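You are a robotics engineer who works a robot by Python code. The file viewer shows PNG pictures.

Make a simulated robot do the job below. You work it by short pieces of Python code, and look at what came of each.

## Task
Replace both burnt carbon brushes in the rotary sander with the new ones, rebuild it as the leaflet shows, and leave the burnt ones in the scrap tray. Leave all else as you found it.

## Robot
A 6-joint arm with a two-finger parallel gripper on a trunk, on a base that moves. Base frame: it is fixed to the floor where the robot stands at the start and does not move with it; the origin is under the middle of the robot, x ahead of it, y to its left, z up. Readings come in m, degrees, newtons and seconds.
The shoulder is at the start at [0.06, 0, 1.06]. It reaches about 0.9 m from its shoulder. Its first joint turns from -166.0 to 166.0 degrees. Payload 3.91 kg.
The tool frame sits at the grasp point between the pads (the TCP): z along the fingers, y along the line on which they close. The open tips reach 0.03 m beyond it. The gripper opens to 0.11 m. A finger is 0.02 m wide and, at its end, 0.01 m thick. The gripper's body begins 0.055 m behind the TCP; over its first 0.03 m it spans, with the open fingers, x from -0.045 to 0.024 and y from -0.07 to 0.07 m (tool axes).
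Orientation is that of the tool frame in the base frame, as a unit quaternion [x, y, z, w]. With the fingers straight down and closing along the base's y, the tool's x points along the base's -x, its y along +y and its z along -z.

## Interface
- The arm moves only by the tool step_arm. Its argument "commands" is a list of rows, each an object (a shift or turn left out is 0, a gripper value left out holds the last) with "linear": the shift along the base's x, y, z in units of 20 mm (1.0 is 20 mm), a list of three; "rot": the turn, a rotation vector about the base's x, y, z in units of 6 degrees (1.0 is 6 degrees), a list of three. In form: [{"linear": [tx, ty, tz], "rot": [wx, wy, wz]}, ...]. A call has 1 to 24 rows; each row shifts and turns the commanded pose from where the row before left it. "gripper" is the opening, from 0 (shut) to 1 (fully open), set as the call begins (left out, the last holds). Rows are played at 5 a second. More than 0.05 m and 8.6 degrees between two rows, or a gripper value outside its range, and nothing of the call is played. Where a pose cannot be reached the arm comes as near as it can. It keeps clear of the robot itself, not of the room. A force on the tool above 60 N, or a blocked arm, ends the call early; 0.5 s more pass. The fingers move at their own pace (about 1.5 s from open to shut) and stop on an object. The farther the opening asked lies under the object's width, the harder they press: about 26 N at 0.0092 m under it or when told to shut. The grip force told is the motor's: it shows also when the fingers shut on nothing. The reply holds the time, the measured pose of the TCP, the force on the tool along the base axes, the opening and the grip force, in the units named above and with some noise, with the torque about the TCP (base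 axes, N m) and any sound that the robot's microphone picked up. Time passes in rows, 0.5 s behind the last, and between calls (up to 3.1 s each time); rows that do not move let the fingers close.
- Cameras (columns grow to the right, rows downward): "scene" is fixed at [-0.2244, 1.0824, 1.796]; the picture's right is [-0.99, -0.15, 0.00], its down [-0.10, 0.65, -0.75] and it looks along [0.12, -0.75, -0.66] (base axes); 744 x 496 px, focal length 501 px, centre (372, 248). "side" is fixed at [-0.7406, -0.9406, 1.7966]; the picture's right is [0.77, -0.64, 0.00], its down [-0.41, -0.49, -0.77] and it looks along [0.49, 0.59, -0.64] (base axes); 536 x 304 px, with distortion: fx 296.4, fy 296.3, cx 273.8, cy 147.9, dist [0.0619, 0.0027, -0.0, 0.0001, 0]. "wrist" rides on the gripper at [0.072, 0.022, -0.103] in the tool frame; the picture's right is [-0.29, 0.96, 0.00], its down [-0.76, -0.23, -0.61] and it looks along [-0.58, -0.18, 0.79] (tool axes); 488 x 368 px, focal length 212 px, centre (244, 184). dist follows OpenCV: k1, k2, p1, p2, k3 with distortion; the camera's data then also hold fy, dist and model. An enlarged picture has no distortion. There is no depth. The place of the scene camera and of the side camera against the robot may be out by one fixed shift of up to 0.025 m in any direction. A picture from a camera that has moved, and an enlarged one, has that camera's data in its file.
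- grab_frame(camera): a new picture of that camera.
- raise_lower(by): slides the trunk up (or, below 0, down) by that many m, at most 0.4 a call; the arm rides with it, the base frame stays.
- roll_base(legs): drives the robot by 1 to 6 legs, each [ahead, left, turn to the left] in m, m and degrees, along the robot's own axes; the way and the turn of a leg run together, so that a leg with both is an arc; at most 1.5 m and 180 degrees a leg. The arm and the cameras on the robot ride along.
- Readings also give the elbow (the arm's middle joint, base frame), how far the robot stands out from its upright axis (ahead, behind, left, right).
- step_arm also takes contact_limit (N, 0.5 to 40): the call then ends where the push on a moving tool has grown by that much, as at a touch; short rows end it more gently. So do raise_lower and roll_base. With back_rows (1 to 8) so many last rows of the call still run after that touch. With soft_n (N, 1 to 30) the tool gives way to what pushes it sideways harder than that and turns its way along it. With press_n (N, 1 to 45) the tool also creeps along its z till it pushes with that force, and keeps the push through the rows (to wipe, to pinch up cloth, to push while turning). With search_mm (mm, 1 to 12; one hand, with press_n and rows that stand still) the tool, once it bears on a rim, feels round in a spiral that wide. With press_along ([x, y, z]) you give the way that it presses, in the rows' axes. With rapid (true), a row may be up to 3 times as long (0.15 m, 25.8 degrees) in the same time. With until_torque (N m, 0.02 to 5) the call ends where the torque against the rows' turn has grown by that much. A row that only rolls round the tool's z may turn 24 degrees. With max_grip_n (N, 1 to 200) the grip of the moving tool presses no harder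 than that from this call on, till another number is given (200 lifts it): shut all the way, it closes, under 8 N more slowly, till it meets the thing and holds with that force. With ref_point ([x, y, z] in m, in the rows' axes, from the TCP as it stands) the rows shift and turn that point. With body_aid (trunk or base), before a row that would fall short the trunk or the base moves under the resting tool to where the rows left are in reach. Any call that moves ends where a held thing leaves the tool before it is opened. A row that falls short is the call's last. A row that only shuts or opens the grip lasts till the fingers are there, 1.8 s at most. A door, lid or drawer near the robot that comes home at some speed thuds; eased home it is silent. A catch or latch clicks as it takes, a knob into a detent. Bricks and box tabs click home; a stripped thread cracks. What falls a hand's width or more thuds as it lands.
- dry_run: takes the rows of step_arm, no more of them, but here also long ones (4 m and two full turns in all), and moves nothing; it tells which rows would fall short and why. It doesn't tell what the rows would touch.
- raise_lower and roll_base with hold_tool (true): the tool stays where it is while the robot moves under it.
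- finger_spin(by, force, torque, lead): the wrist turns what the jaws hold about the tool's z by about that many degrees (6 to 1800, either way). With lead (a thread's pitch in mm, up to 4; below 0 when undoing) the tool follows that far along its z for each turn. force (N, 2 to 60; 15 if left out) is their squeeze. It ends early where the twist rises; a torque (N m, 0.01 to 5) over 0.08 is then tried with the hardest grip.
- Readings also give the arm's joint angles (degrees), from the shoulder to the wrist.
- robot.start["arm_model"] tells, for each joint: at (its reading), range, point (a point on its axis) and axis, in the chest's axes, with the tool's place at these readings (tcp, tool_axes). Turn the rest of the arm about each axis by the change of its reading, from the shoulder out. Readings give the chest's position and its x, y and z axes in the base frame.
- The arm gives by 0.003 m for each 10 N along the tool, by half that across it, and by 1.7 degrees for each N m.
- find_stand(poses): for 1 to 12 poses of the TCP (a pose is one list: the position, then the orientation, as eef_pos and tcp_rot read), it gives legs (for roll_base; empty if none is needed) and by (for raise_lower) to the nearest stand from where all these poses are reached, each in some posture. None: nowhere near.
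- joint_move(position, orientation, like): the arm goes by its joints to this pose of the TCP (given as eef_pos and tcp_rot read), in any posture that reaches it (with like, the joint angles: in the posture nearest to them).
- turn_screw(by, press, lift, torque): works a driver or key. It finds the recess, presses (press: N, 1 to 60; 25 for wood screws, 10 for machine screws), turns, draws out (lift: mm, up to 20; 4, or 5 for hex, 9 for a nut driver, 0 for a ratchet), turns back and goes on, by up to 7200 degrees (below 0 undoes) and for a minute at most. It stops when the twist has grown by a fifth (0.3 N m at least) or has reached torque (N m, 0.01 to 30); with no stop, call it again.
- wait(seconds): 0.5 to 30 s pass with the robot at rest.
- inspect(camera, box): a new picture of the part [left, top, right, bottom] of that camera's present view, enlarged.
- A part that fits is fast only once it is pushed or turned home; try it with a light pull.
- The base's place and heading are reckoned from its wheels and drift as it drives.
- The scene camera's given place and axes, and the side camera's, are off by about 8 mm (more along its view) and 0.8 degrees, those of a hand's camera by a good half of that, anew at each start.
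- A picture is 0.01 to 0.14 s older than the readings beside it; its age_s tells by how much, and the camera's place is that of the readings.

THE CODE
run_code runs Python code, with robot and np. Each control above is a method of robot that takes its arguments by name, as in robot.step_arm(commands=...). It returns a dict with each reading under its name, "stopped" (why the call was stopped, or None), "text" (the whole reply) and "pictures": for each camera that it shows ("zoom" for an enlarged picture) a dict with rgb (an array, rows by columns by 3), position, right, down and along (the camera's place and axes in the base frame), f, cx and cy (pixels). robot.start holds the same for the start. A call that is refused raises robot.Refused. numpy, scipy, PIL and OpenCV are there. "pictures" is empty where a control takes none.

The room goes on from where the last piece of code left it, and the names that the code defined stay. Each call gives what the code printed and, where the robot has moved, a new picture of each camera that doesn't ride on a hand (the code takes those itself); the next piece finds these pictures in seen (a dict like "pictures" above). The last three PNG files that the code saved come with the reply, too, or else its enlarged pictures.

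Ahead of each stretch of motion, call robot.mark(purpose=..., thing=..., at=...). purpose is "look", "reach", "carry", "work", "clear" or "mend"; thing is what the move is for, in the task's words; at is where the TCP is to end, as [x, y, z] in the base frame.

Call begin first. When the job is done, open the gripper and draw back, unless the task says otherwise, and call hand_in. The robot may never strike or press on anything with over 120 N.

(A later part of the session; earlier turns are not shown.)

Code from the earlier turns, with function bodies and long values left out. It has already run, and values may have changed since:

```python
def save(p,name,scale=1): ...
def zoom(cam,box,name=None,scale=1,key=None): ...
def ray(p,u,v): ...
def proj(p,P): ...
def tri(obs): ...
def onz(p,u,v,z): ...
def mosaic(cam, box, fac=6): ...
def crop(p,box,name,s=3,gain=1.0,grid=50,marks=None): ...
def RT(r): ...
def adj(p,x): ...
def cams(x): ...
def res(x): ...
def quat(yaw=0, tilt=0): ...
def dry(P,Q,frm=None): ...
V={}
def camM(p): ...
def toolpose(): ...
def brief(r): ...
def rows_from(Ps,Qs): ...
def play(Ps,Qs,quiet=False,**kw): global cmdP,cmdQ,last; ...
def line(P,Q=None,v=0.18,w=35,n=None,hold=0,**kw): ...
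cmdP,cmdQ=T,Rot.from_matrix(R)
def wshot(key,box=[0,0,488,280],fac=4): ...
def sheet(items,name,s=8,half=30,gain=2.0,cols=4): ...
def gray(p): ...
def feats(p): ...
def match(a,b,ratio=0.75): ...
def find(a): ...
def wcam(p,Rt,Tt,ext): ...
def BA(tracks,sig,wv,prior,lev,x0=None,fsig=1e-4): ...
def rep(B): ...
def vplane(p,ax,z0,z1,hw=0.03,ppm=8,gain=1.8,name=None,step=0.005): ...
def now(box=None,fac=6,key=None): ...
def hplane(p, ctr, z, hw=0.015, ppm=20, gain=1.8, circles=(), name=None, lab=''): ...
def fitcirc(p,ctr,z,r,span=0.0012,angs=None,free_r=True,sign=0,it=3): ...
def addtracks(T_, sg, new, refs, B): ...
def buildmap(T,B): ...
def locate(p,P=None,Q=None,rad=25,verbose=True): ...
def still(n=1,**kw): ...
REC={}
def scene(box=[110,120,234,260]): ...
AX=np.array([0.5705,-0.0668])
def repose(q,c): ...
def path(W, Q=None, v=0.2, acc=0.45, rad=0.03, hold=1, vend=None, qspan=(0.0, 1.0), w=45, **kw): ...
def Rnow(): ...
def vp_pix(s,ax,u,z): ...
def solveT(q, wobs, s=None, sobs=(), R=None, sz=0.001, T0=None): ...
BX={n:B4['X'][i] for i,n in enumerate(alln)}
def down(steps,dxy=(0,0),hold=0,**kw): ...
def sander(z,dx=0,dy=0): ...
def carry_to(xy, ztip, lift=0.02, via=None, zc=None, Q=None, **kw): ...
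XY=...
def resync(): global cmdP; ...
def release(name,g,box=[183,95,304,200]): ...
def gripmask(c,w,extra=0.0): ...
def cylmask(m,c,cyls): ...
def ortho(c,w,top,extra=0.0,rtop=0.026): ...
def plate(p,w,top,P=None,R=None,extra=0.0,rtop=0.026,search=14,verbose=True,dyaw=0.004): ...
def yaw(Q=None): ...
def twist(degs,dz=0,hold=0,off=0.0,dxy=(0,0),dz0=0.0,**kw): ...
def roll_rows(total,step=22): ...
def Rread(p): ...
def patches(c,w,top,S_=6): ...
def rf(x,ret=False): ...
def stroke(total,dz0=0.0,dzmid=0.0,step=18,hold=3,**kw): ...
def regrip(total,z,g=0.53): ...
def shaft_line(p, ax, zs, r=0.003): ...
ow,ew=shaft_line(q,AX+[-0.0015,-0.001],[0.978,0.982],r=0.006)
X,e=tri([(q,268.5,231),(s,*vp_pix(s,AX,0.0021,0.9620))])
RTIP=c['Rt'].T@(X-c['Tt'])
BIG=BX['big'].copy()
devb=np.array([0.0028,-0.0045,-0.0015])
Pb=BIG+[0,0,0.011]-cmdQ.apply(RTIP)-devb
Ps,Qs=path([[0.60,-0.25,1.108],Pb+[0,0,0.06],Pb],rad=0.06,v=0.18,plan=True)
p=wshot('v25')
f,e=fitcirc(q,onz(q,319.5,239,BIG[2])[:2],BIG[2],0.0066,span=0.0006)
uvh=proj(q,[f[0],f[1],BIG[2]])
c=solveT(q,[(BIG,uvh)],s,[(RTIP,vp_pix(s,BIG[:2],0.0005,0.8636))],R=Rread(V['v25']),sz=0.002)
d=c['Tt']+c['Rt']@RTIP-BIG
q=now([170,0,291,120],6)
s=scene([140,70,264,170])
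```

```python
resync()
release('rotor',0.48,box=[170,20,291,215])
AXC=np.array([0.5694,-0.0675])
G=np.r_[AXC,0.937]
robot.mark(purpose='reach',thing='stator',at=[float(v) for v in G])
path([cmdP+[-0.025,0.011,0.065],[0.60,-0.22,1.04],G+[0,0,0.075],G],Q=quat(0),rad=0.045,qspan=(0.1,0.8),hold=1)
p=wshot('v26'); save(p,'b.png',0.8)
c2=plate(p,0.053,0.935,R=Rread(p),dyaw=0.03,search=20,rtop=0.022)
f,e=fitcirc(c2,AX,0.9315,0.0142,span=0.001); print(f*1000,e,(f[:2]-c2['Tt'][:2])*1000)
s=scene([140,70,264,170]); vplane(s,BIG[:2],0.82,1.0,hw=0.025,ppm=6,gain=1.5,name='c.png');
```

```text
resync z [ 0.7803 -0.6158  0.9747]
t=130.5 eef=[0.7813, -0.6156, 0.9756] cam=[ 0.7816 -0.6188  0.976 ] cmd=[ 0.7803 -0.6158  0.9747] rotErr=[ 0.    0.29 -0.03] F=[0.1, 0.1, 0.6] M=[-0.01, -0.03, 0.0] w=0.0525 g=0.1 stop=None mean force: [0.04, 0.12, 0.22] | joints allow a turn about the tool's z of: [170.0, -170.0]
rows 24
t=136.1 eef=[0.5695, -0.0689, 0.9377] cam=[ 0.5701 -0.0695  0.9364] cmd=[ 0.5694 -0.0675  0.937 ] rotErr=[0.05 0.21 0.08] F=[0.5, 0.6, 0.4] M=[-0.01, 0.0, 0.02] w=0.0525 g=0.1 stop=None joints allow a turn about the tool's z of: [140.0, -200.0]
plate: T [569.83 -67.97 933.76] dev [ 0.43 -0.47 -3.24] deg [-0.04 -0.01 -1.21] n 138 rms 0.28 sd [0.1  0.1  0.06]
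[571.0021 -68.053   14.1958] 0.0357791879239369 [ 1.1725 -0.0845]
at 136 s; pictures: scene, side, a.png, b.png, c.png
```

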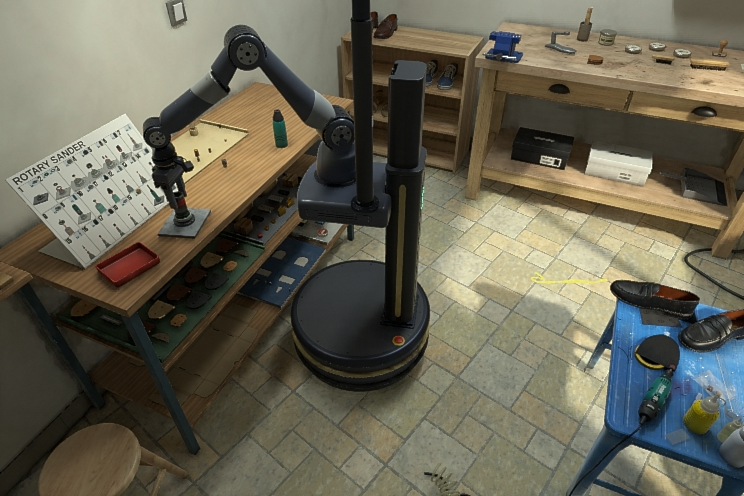

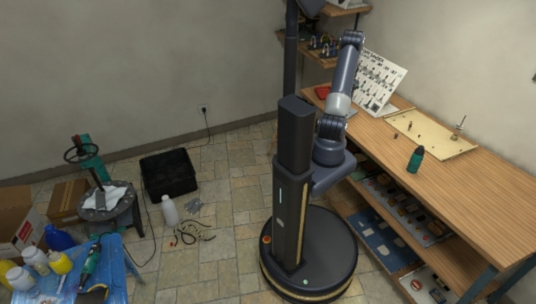

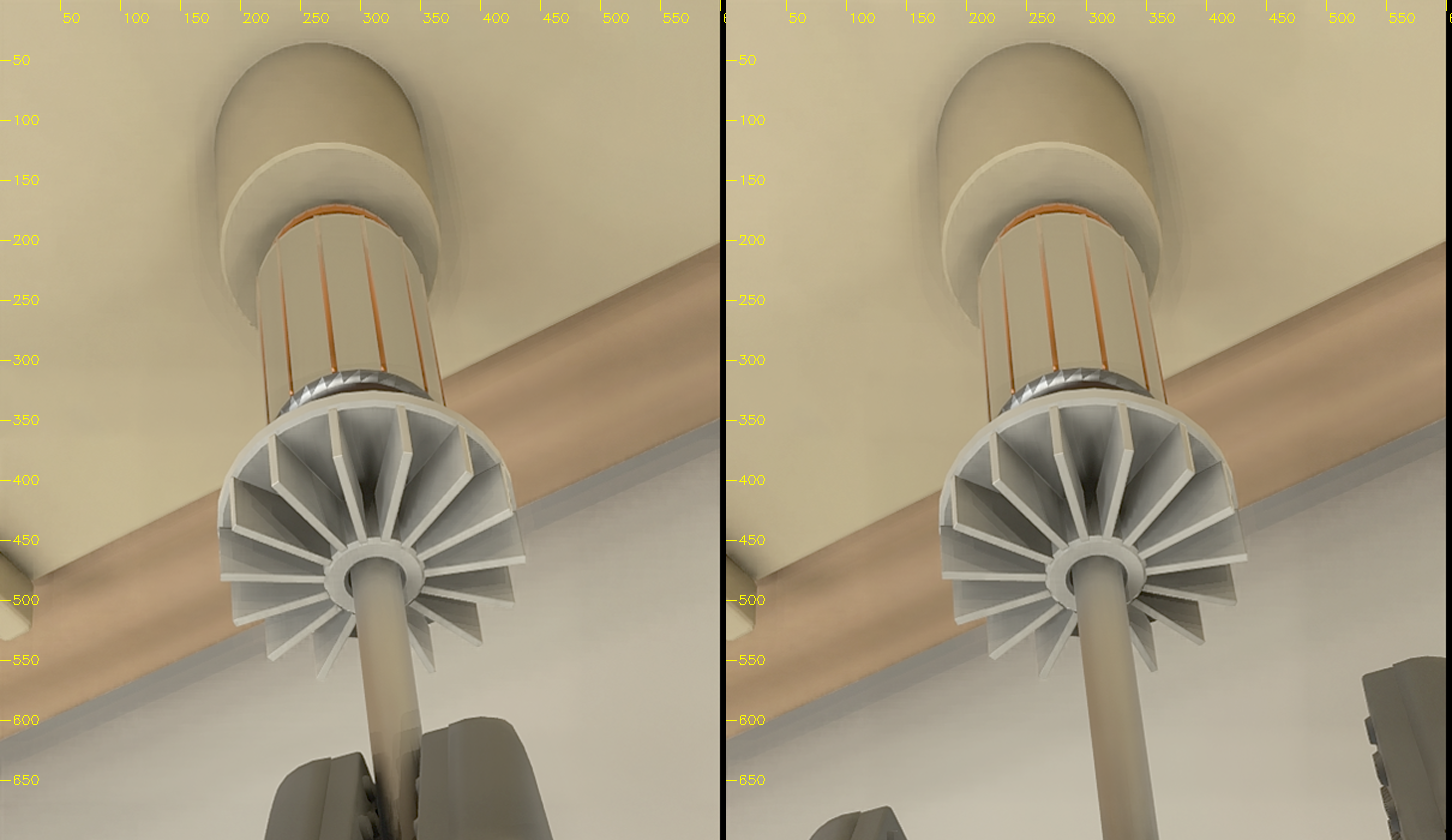

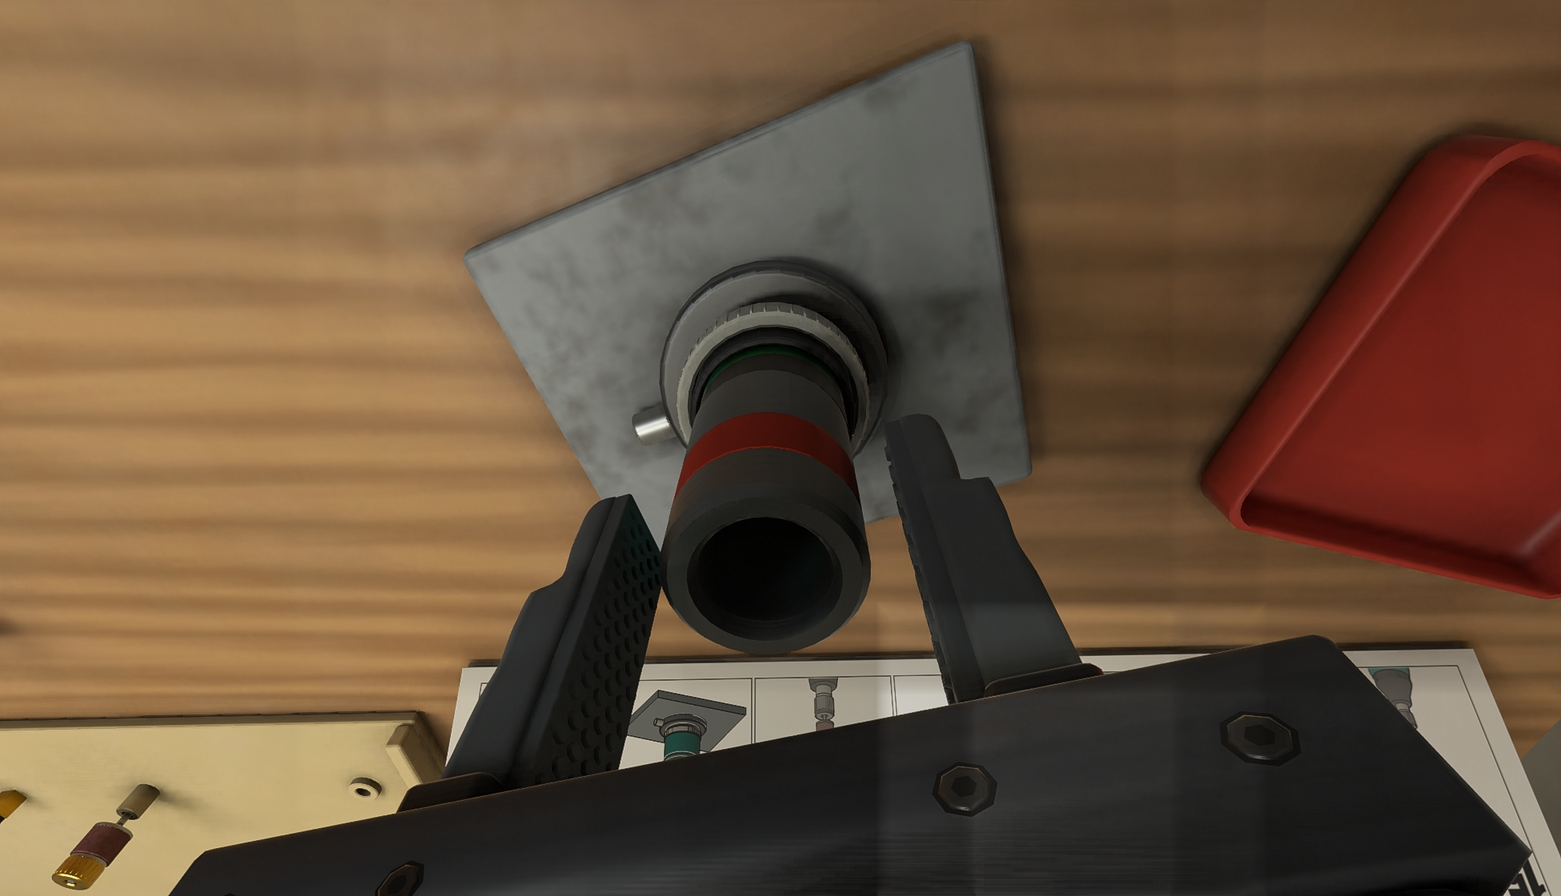

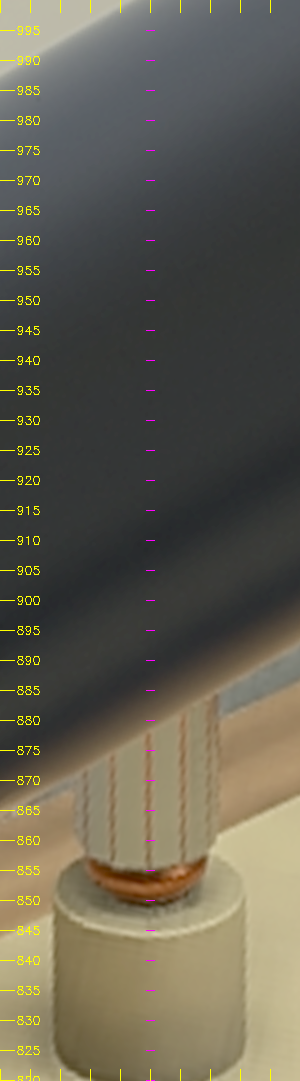

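```python
still(4,gripper=0.0)
p=wshot('v27',box=[122,0,366,276]); c2=plate(p,0.038,0.935,R=Rread(p),dyaw=0.03,search=20,rtop=0.022)
REC['stator']=dict(cmd=cmdP.copy(),Q=cmdQ,Tp=c2['Tt'].copy(),Rp=c2['Rt'].copy(),img=c2)
robot.mark(purpose='work',thing='stator (pull off)',at=[float(v) for v in cmdP+[0,0,0.035]])
r=down([-1,-1.5,-1.5,-1.5,-1.5,-2,-2],hold=3,contact_limit=15)
s=scene([110,140,234,260]); vplane(s,AX,0.83,0.96,hw=0.04,ppm=8,gain=2.2,name='c.png');
```

```text
t=137.5 eef=[0.5693, -0.067, 0.9367] cam=[ 0.5687 -0.0678  0.9373] cmd=[ 0.5694 -0.0675  0.937 ] rotErr=[-0.19  0.22  0.12] F=[0.1, 0.4, 0.2] M=[0.05, -0.02, 0.01] w=0.0386 g=25.7 stop=None mean force: [0.43, 0.07, 0.12] | joints allow a turn about the tool's z of: [140.0, -200.0]
plate: T [569.49 -67.19 934.28] dev [ 0.09  0.31 -2.72] deg [ 0.01 -0.02 -1.25] n 146 rms 0.27 sd [0.1  0.09 0.06]
t=139.7 eef=[0.5696, -0.0669, 0.9483] cam=[ 0.5695 -0.0688  0.948 ] cmd=[ 0.5694 -0.0675  0.948 ] rotErr=[-0.17  0.19  0.09] F=[-0.5, 0.9, -1.6] M=[-0.01, -0.02, -0.01] w=0.0386 g=26.3 stop=None mean force: [0.21, 0.0, -1.79] | joints allow a turn about the tool's z of: [140.0, -200.0]
at 140 s; pictures: scene, side, c.png
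```

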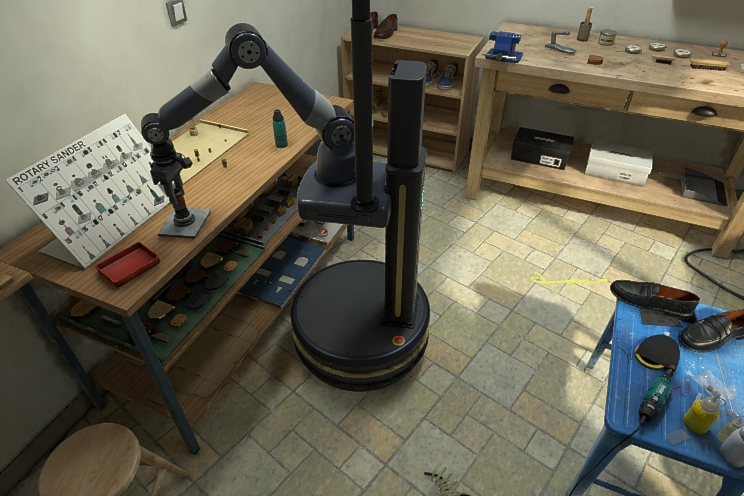

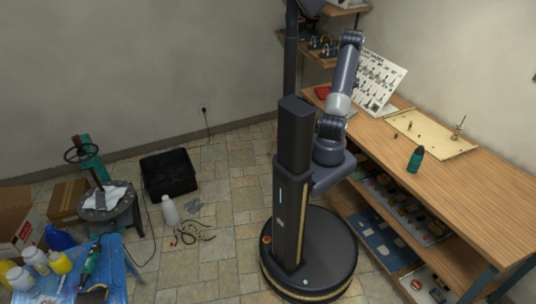

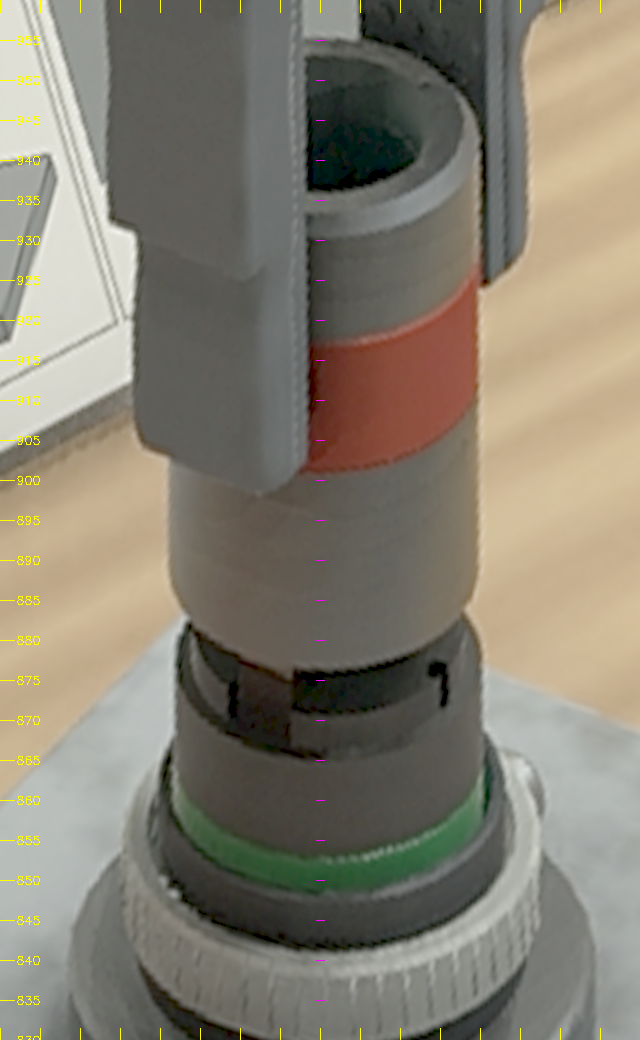

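```python
XY['stator']=(0.53,-0.26)
robot.mark(purpose='carry',thing='stator, to the bench',at=[0.53,-0.26,0.878])
line(cmdP+[0,0,0.022],v=0.07,hold=0)
p=wshot('v28',box=[122,0,366,276]); c2=plate(p,0.038,0.97,R=Rread(p),dyaw=0.03,search=20,rtop=0.022)
REC['stator_up']=dict(cmd=cmdP.copy(),Q=cmdQ,Tp=c2['Tt'].copy(),Rp=c2['Rt'].copy(),img=c2,s=scene([110,140,234,260]))
path([np.r_[0.553,-0.15,0.972],np.r_[XY['stator'],0.94],np.r_[XY['stator'],0.882]],rad=0.05,hold=0)
r=down([1.5,1.2,1,1,1,1,1,1],contact_limit=3.5)
s=scene([110,140,234,260]); V['s28']=s; vplane(s,AX,0.83,0.91,hw=0.04,ppm=14,gain=2.4,name='c.png');
crop(c2,[330,250,650,550],'a.png',3,2.4);
```

```text
t=140.6 eef=[0.5704, -0.0696, 0.9693] cam=[ 0.5692 -0.0687  0.969 ] cmd=[ 0.5694 -0.0675  0.97  ] rotErr=[-0.18  0.15  0.06] F=[0.5, -0.2, -1.4] M=[-0.02, 0.03, 0.01] w=0.0386 g=26.1 stop=None joints allow a turn about the tool's z of: [140.0, -200.0]
plate: T [569.82 -68.57 966.81] dev [ 0.42 -1.07 -3.19] deg [ 0.01 -0.02 -1.21] n 161 rms 0.28 sd [0.14 0.12 0.07]
rows 11
t=143.1 eef=[0.5302, -0.2623, 0.8824] cam=[ 0.5312 -0.2627  0.8824] cmd=[ 0.53  -0.26   0.882] rotErr=[-0.11  0.3   0.  ] F=[0.4, 0.6, -2.4] M=[0.02, 0.03, 0.01] w=0.0386 g=25.8 stop=None joints allow a turn about the tool's z of: [160.0, -180.0]
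t=145.2 eef=[0.5308, -0.261, 0.8771] cam=[ 0.5302 -0.2625  0.8772] cmd=[ 0.53   -0.26    0.8733] rotErr=[-0.13  0.23  0.12] F=[-0.1, 0.2, -0.9] M=[0.02, -0.01, -0.03] w=0.0386 g=26.0 stop=stopped in row 8: the force on the tool changed by as much as was asked; the commanded pose now lies on the row's line, as far along as the tool got joints allow a turn about the tool's z of: [160.0, -180.0] | stopped in row 8: the force on the tool changed by as much as was asked; the commanded pose now lies on the row's line, as far along as the tool got
at 145 s; pictures: scene, side, c.png, a.png
```

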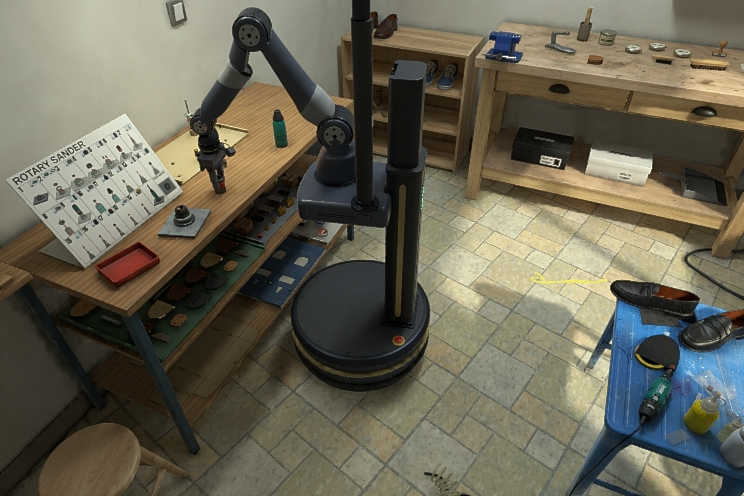

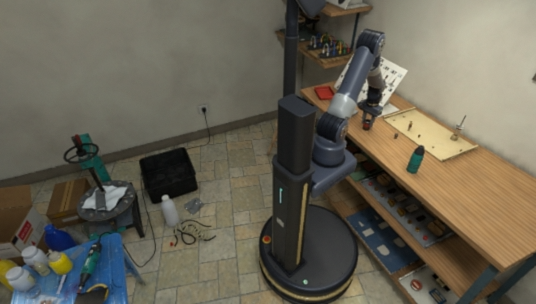

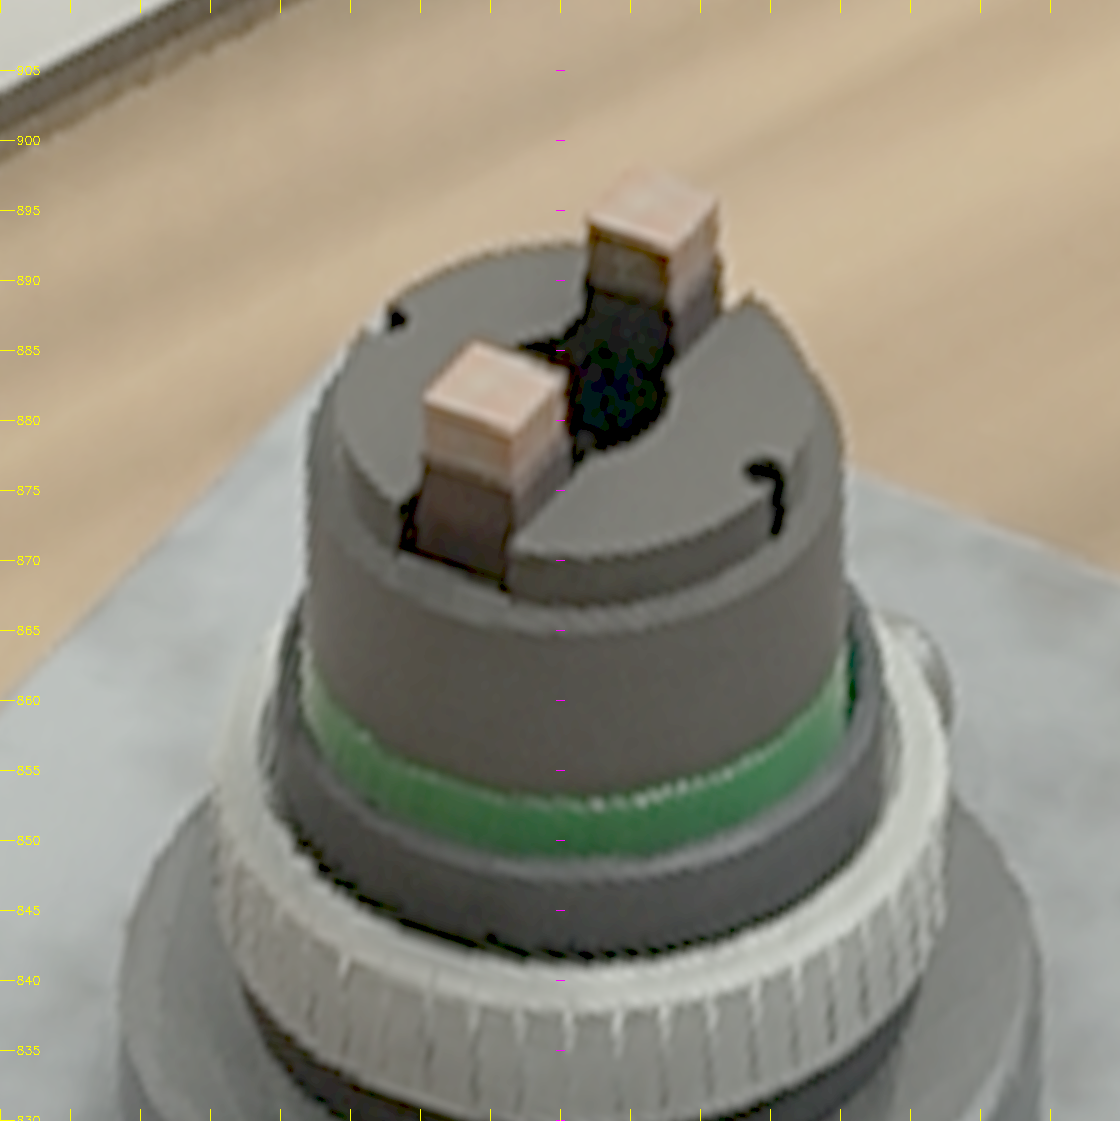

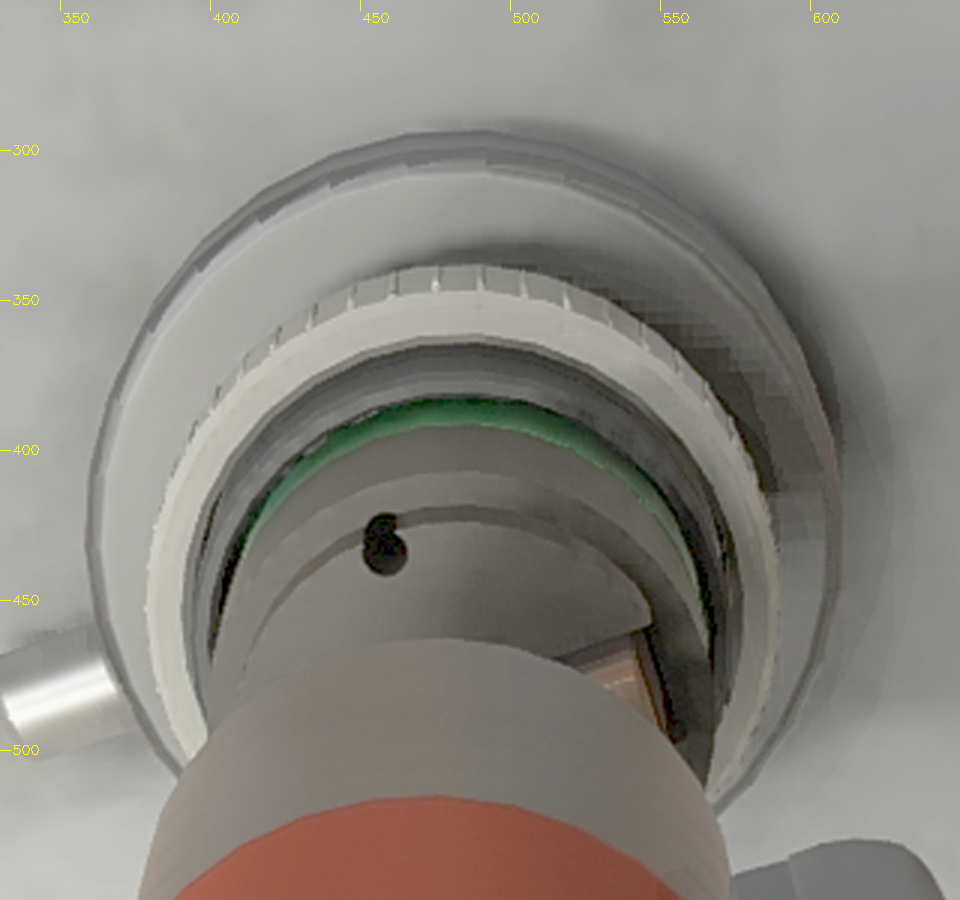

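```python
resync()
release('stator',0.48,box=[163,80,324,235])
G=np.array([0.569,-0.0565,0.935])
robot.mark(purpose='reach',thing='first burnt brush',at=[0.569,-0.0565,0.915])
path([cmdP+[0,0,0.075],G+[0,-0.02,0.03],G],Q=quat(92.5),rad=0.035,qspan=(0.1,1.0),hold=2)
still(1,gripper=0.2) if False else None
p=wshot('v29',box=[122,0,366,276]); c2=plate(p,0.053,0.89,R=Rread(p),dyaw=0.03,search=20,rtop=0.022)
q=now([203,105,284,180]); q=repose(q,c2); V['q29']=q; crop(q,[0,0,488,450],'b.png',3,2.4)
hplane(q,AX,0.8885,hw=0.022,ppm=25,gain=2.4,name='c.png');
```

```text
resync z [ 0.53   -0.26    0.8767]
t=145.9 eef=[0.5305, -0.2613, 0.877] cam=[ 0.5299 -0.2627  0.877 ] cmd=[ 0.53   -0.26    0.8767] rotErr=[-0.17  0.27  0.14] F=[0.8, 0.3, -0.1] M=[-0.01, 0.02, 0.0] w=0.0526 g=0.1 stop=None mean force: [0.2, 0.16, -0.11] | joints allow a turn about the tool's z of: [160.0, -180.0]
rows 20
t=150.0 eef=[0.5685, -0.0559, 0.9344] cam=[ 0.5684 -0.057   0.9353] cmd=[ 0.569  -0.0565  0.935 ] rotErr=[-0.2  -0.1   0.08] F=[-1.1, -0.2, 1.2] M=[0.03, 0.0, -0.01] w=0.0526 g=0.1 stop=None mean force: [0.01, 0.08, -0.24] | joints allow a turn about the tool's z of: [230.0, -110.0]
plate: T [568.01 -55.03 932.45] dev [-0.99  1.47 -2.55] deg [ 0.07  0.07 -0.92] n 151 rms 0.47 sd [0.14 0.17 0.1 ]
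at 150 s; pictures: scene, side, a.png, b.png, c.png
```

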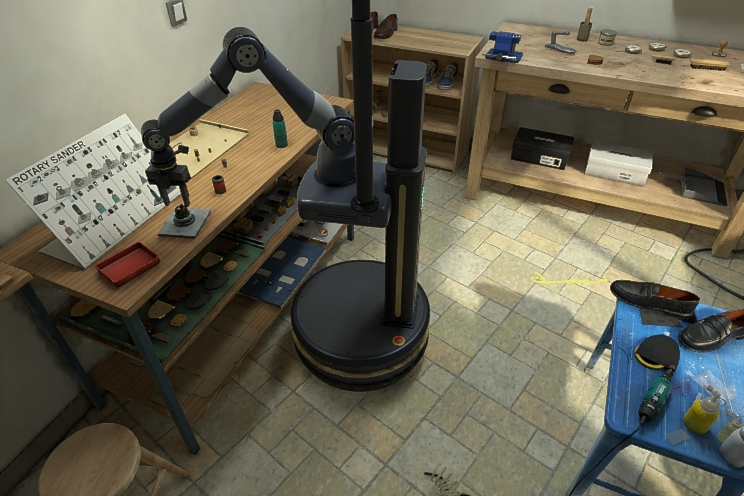

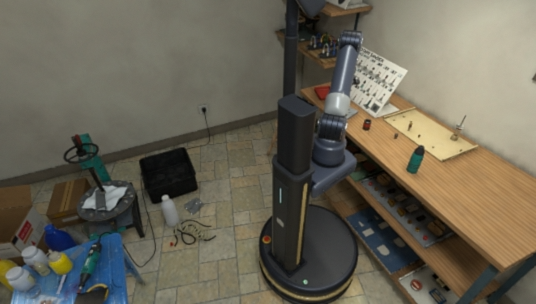

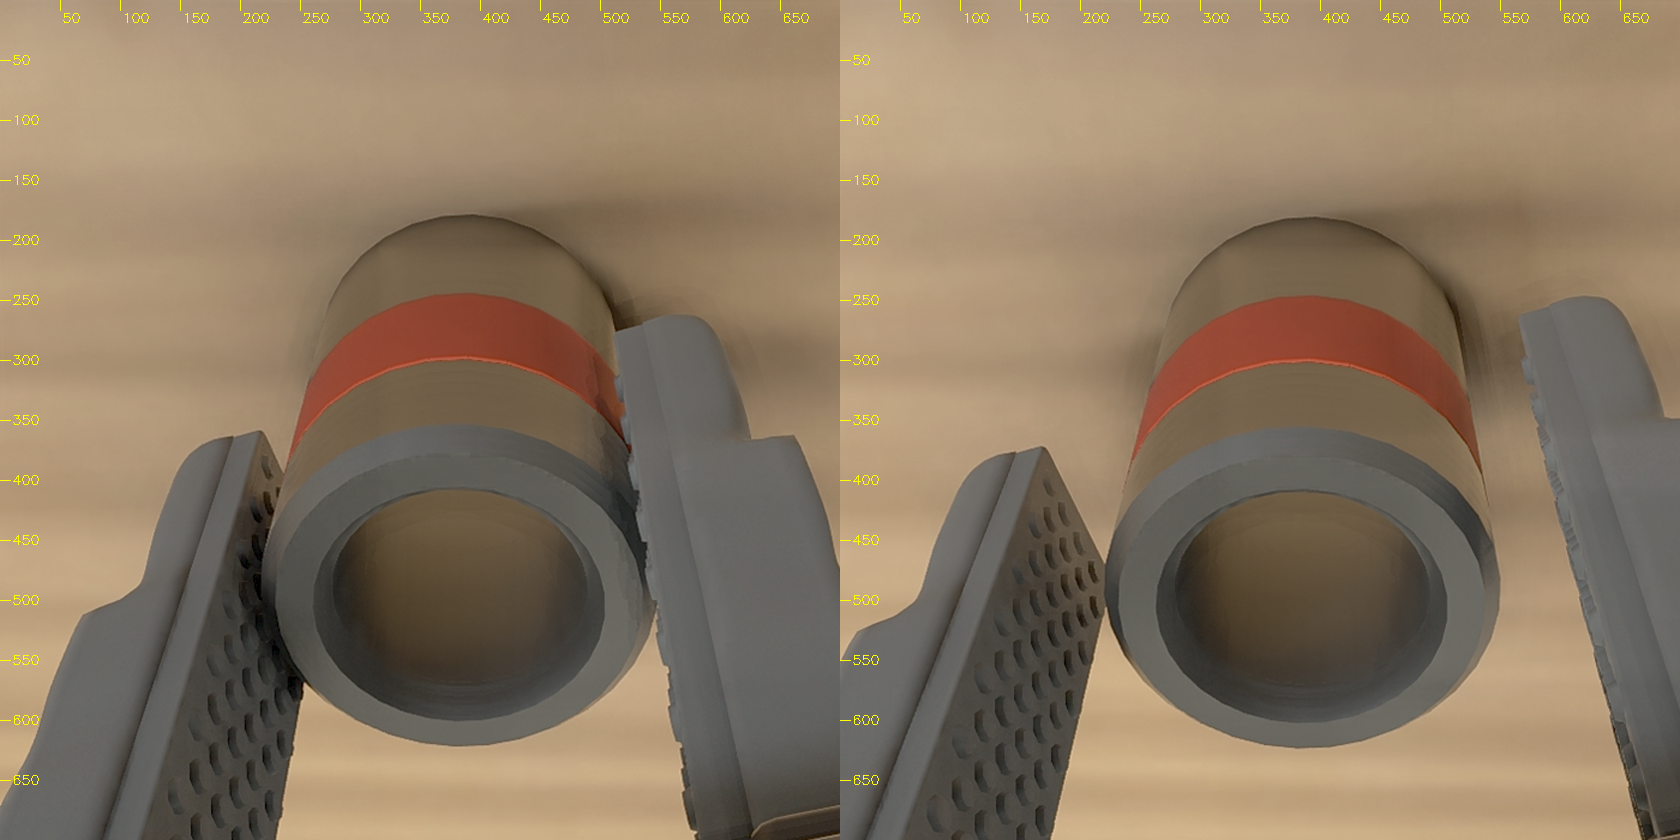

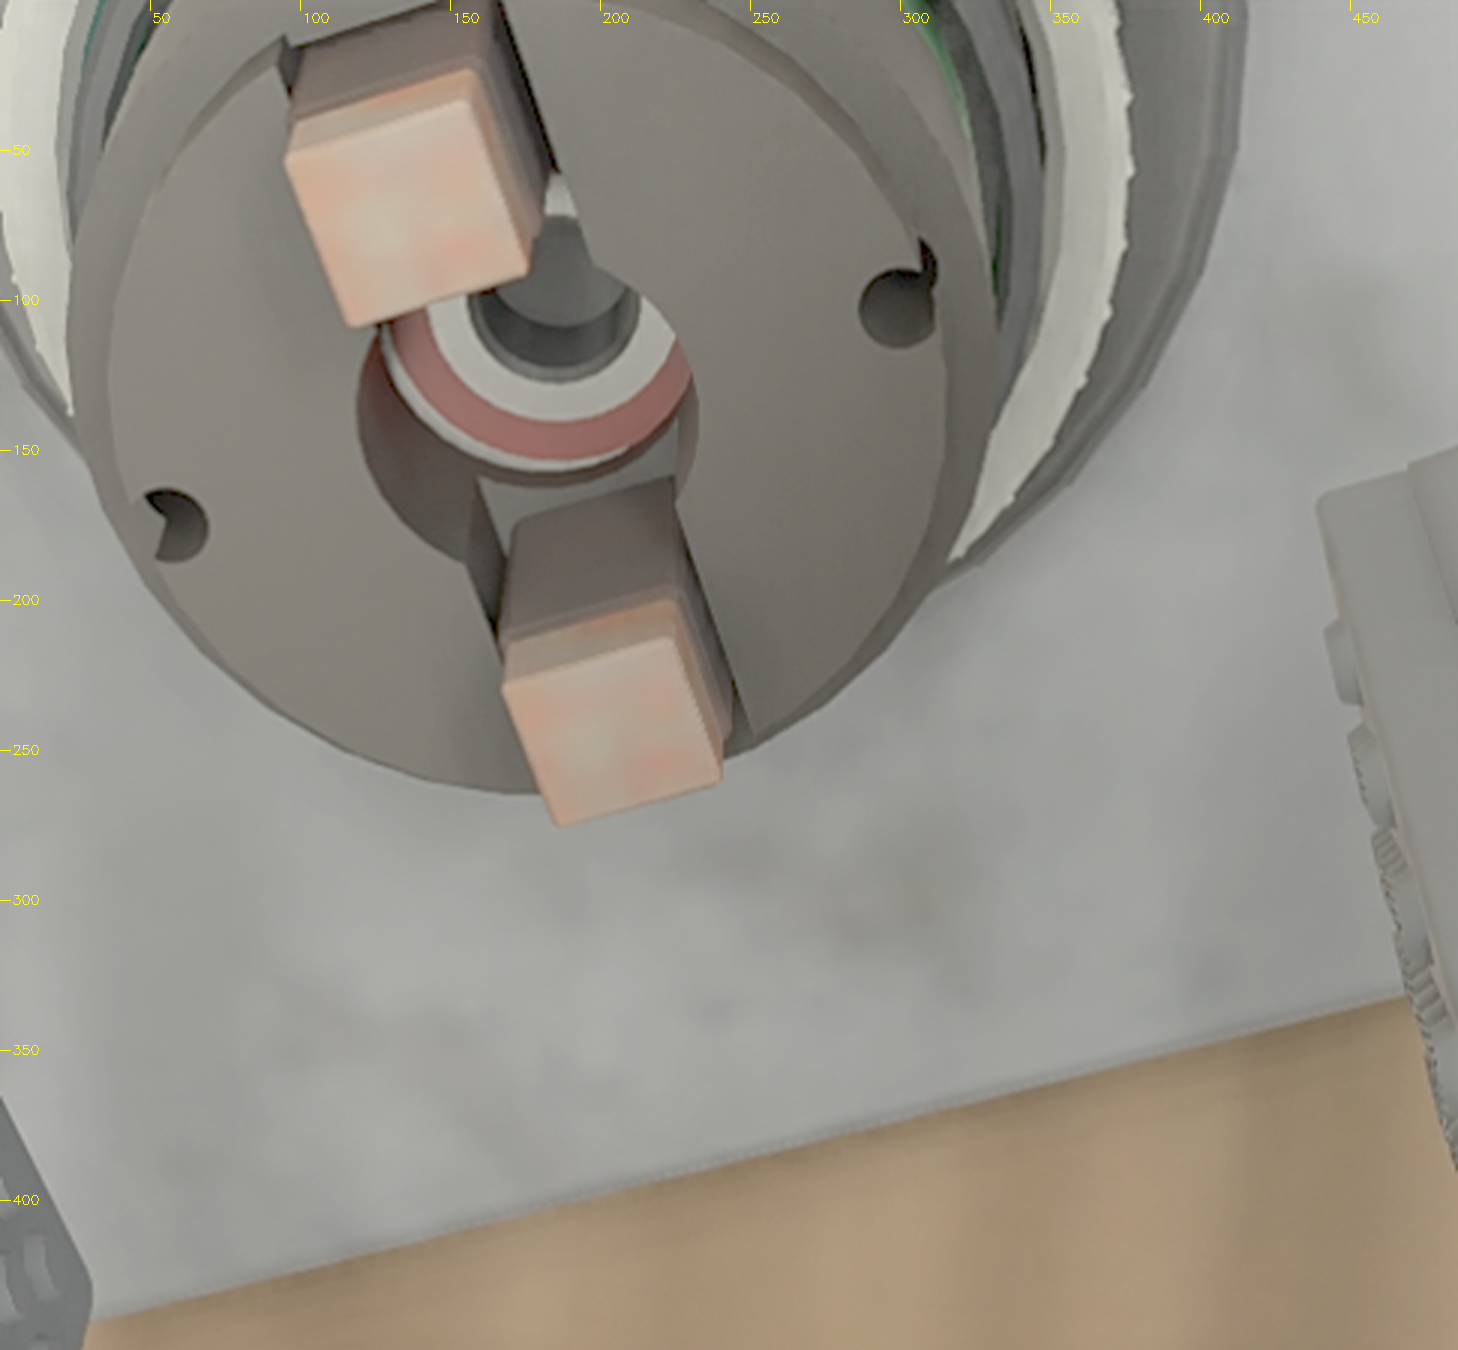

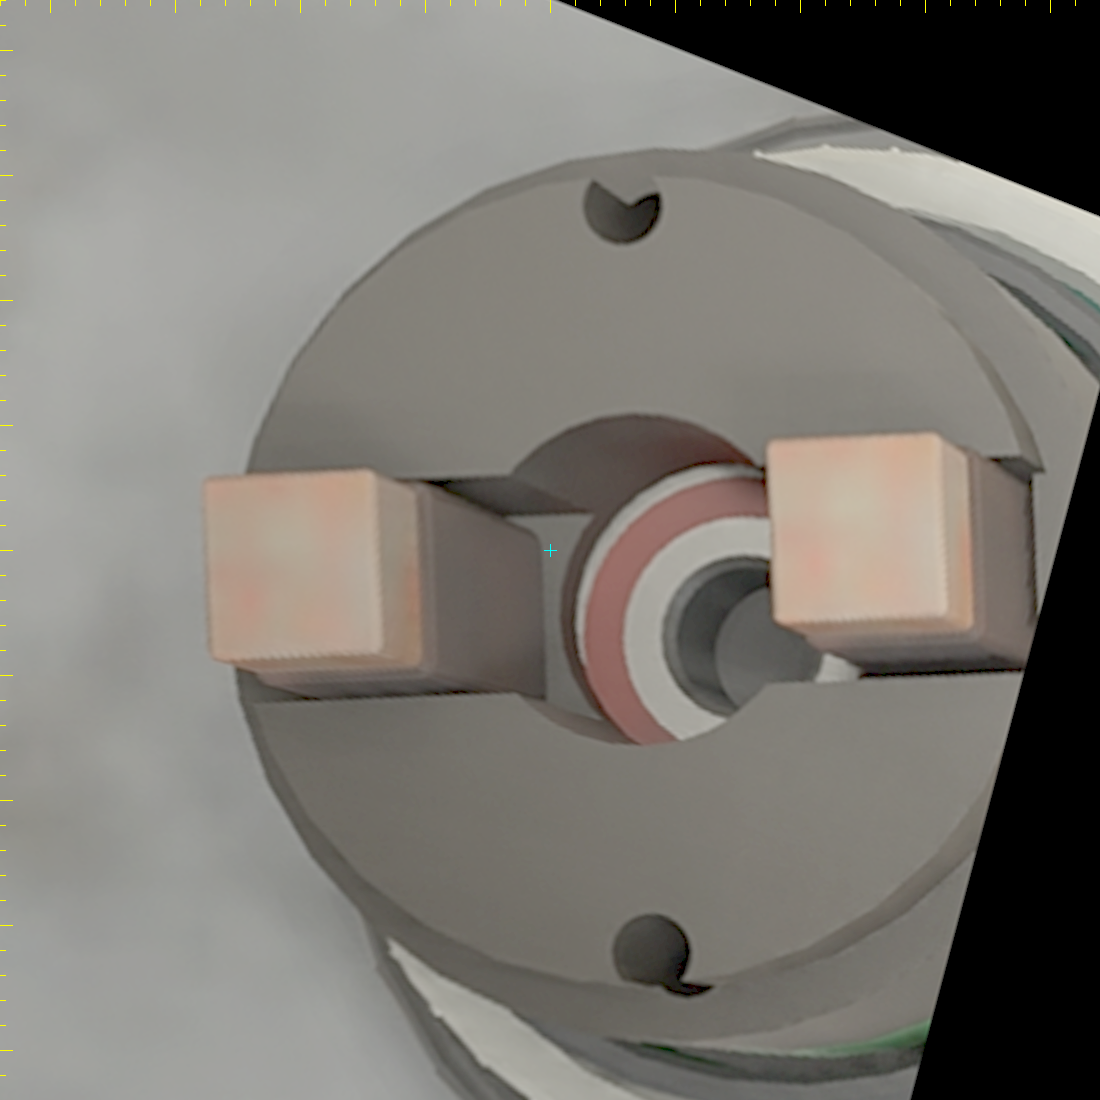

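```python
line(cmdP+[0.00185,-0.0016,-0.0196],quat(93.2),v=0.04,hold=2,gripper=0.17)
p=wshot('v30',box=[122,0,366,276]); c2=plate(p,0.019,0.89,R=Rread(p),dyaw=0.03,search=20,rtop=0.022)
q=now([203,95,284,170]); q=repose(q,c2); V['q30']=q; crop(q,[0,0,488,450],'b.png',3,2.4)
hplane(q,c2['Tt'],0.8888,hw=0.026,ppm=20,gain=2.4,name='c.png');
s=scene([110,140,234,260]); vplane(s,AX,0.86,0.92,hw=0.03,ppm=14,gain=2.4,name='a.png');
```

```text
t=151.3 eef=[0.5709, -0.0589, 0.9156] cam=[ 0.5697 -0.0608  0.9154] cmd=[ 0.5708 -0.0581  0.9154] rotErr=[-0.22  0.13 -0.09] F=[0.4, 0.2, -0.8] M=[0.05, 0.0, -0.01] w=0.0186 g=0.0 stop=None mean force: [0.24, -0.07, 0.08] | joints allow a turn about the tool's z of: [230.0, -110.0]
plate: T [570.49 -58.89 912.87] dev [-0.36 -0.79 -2.53] deg [ 0.12 -0.02 -1.03] n 159 rms 0.58 sd [0.08 0.12 0.06]
at 151 s; pictures: scene, side, b.png, c.png, a.png
```

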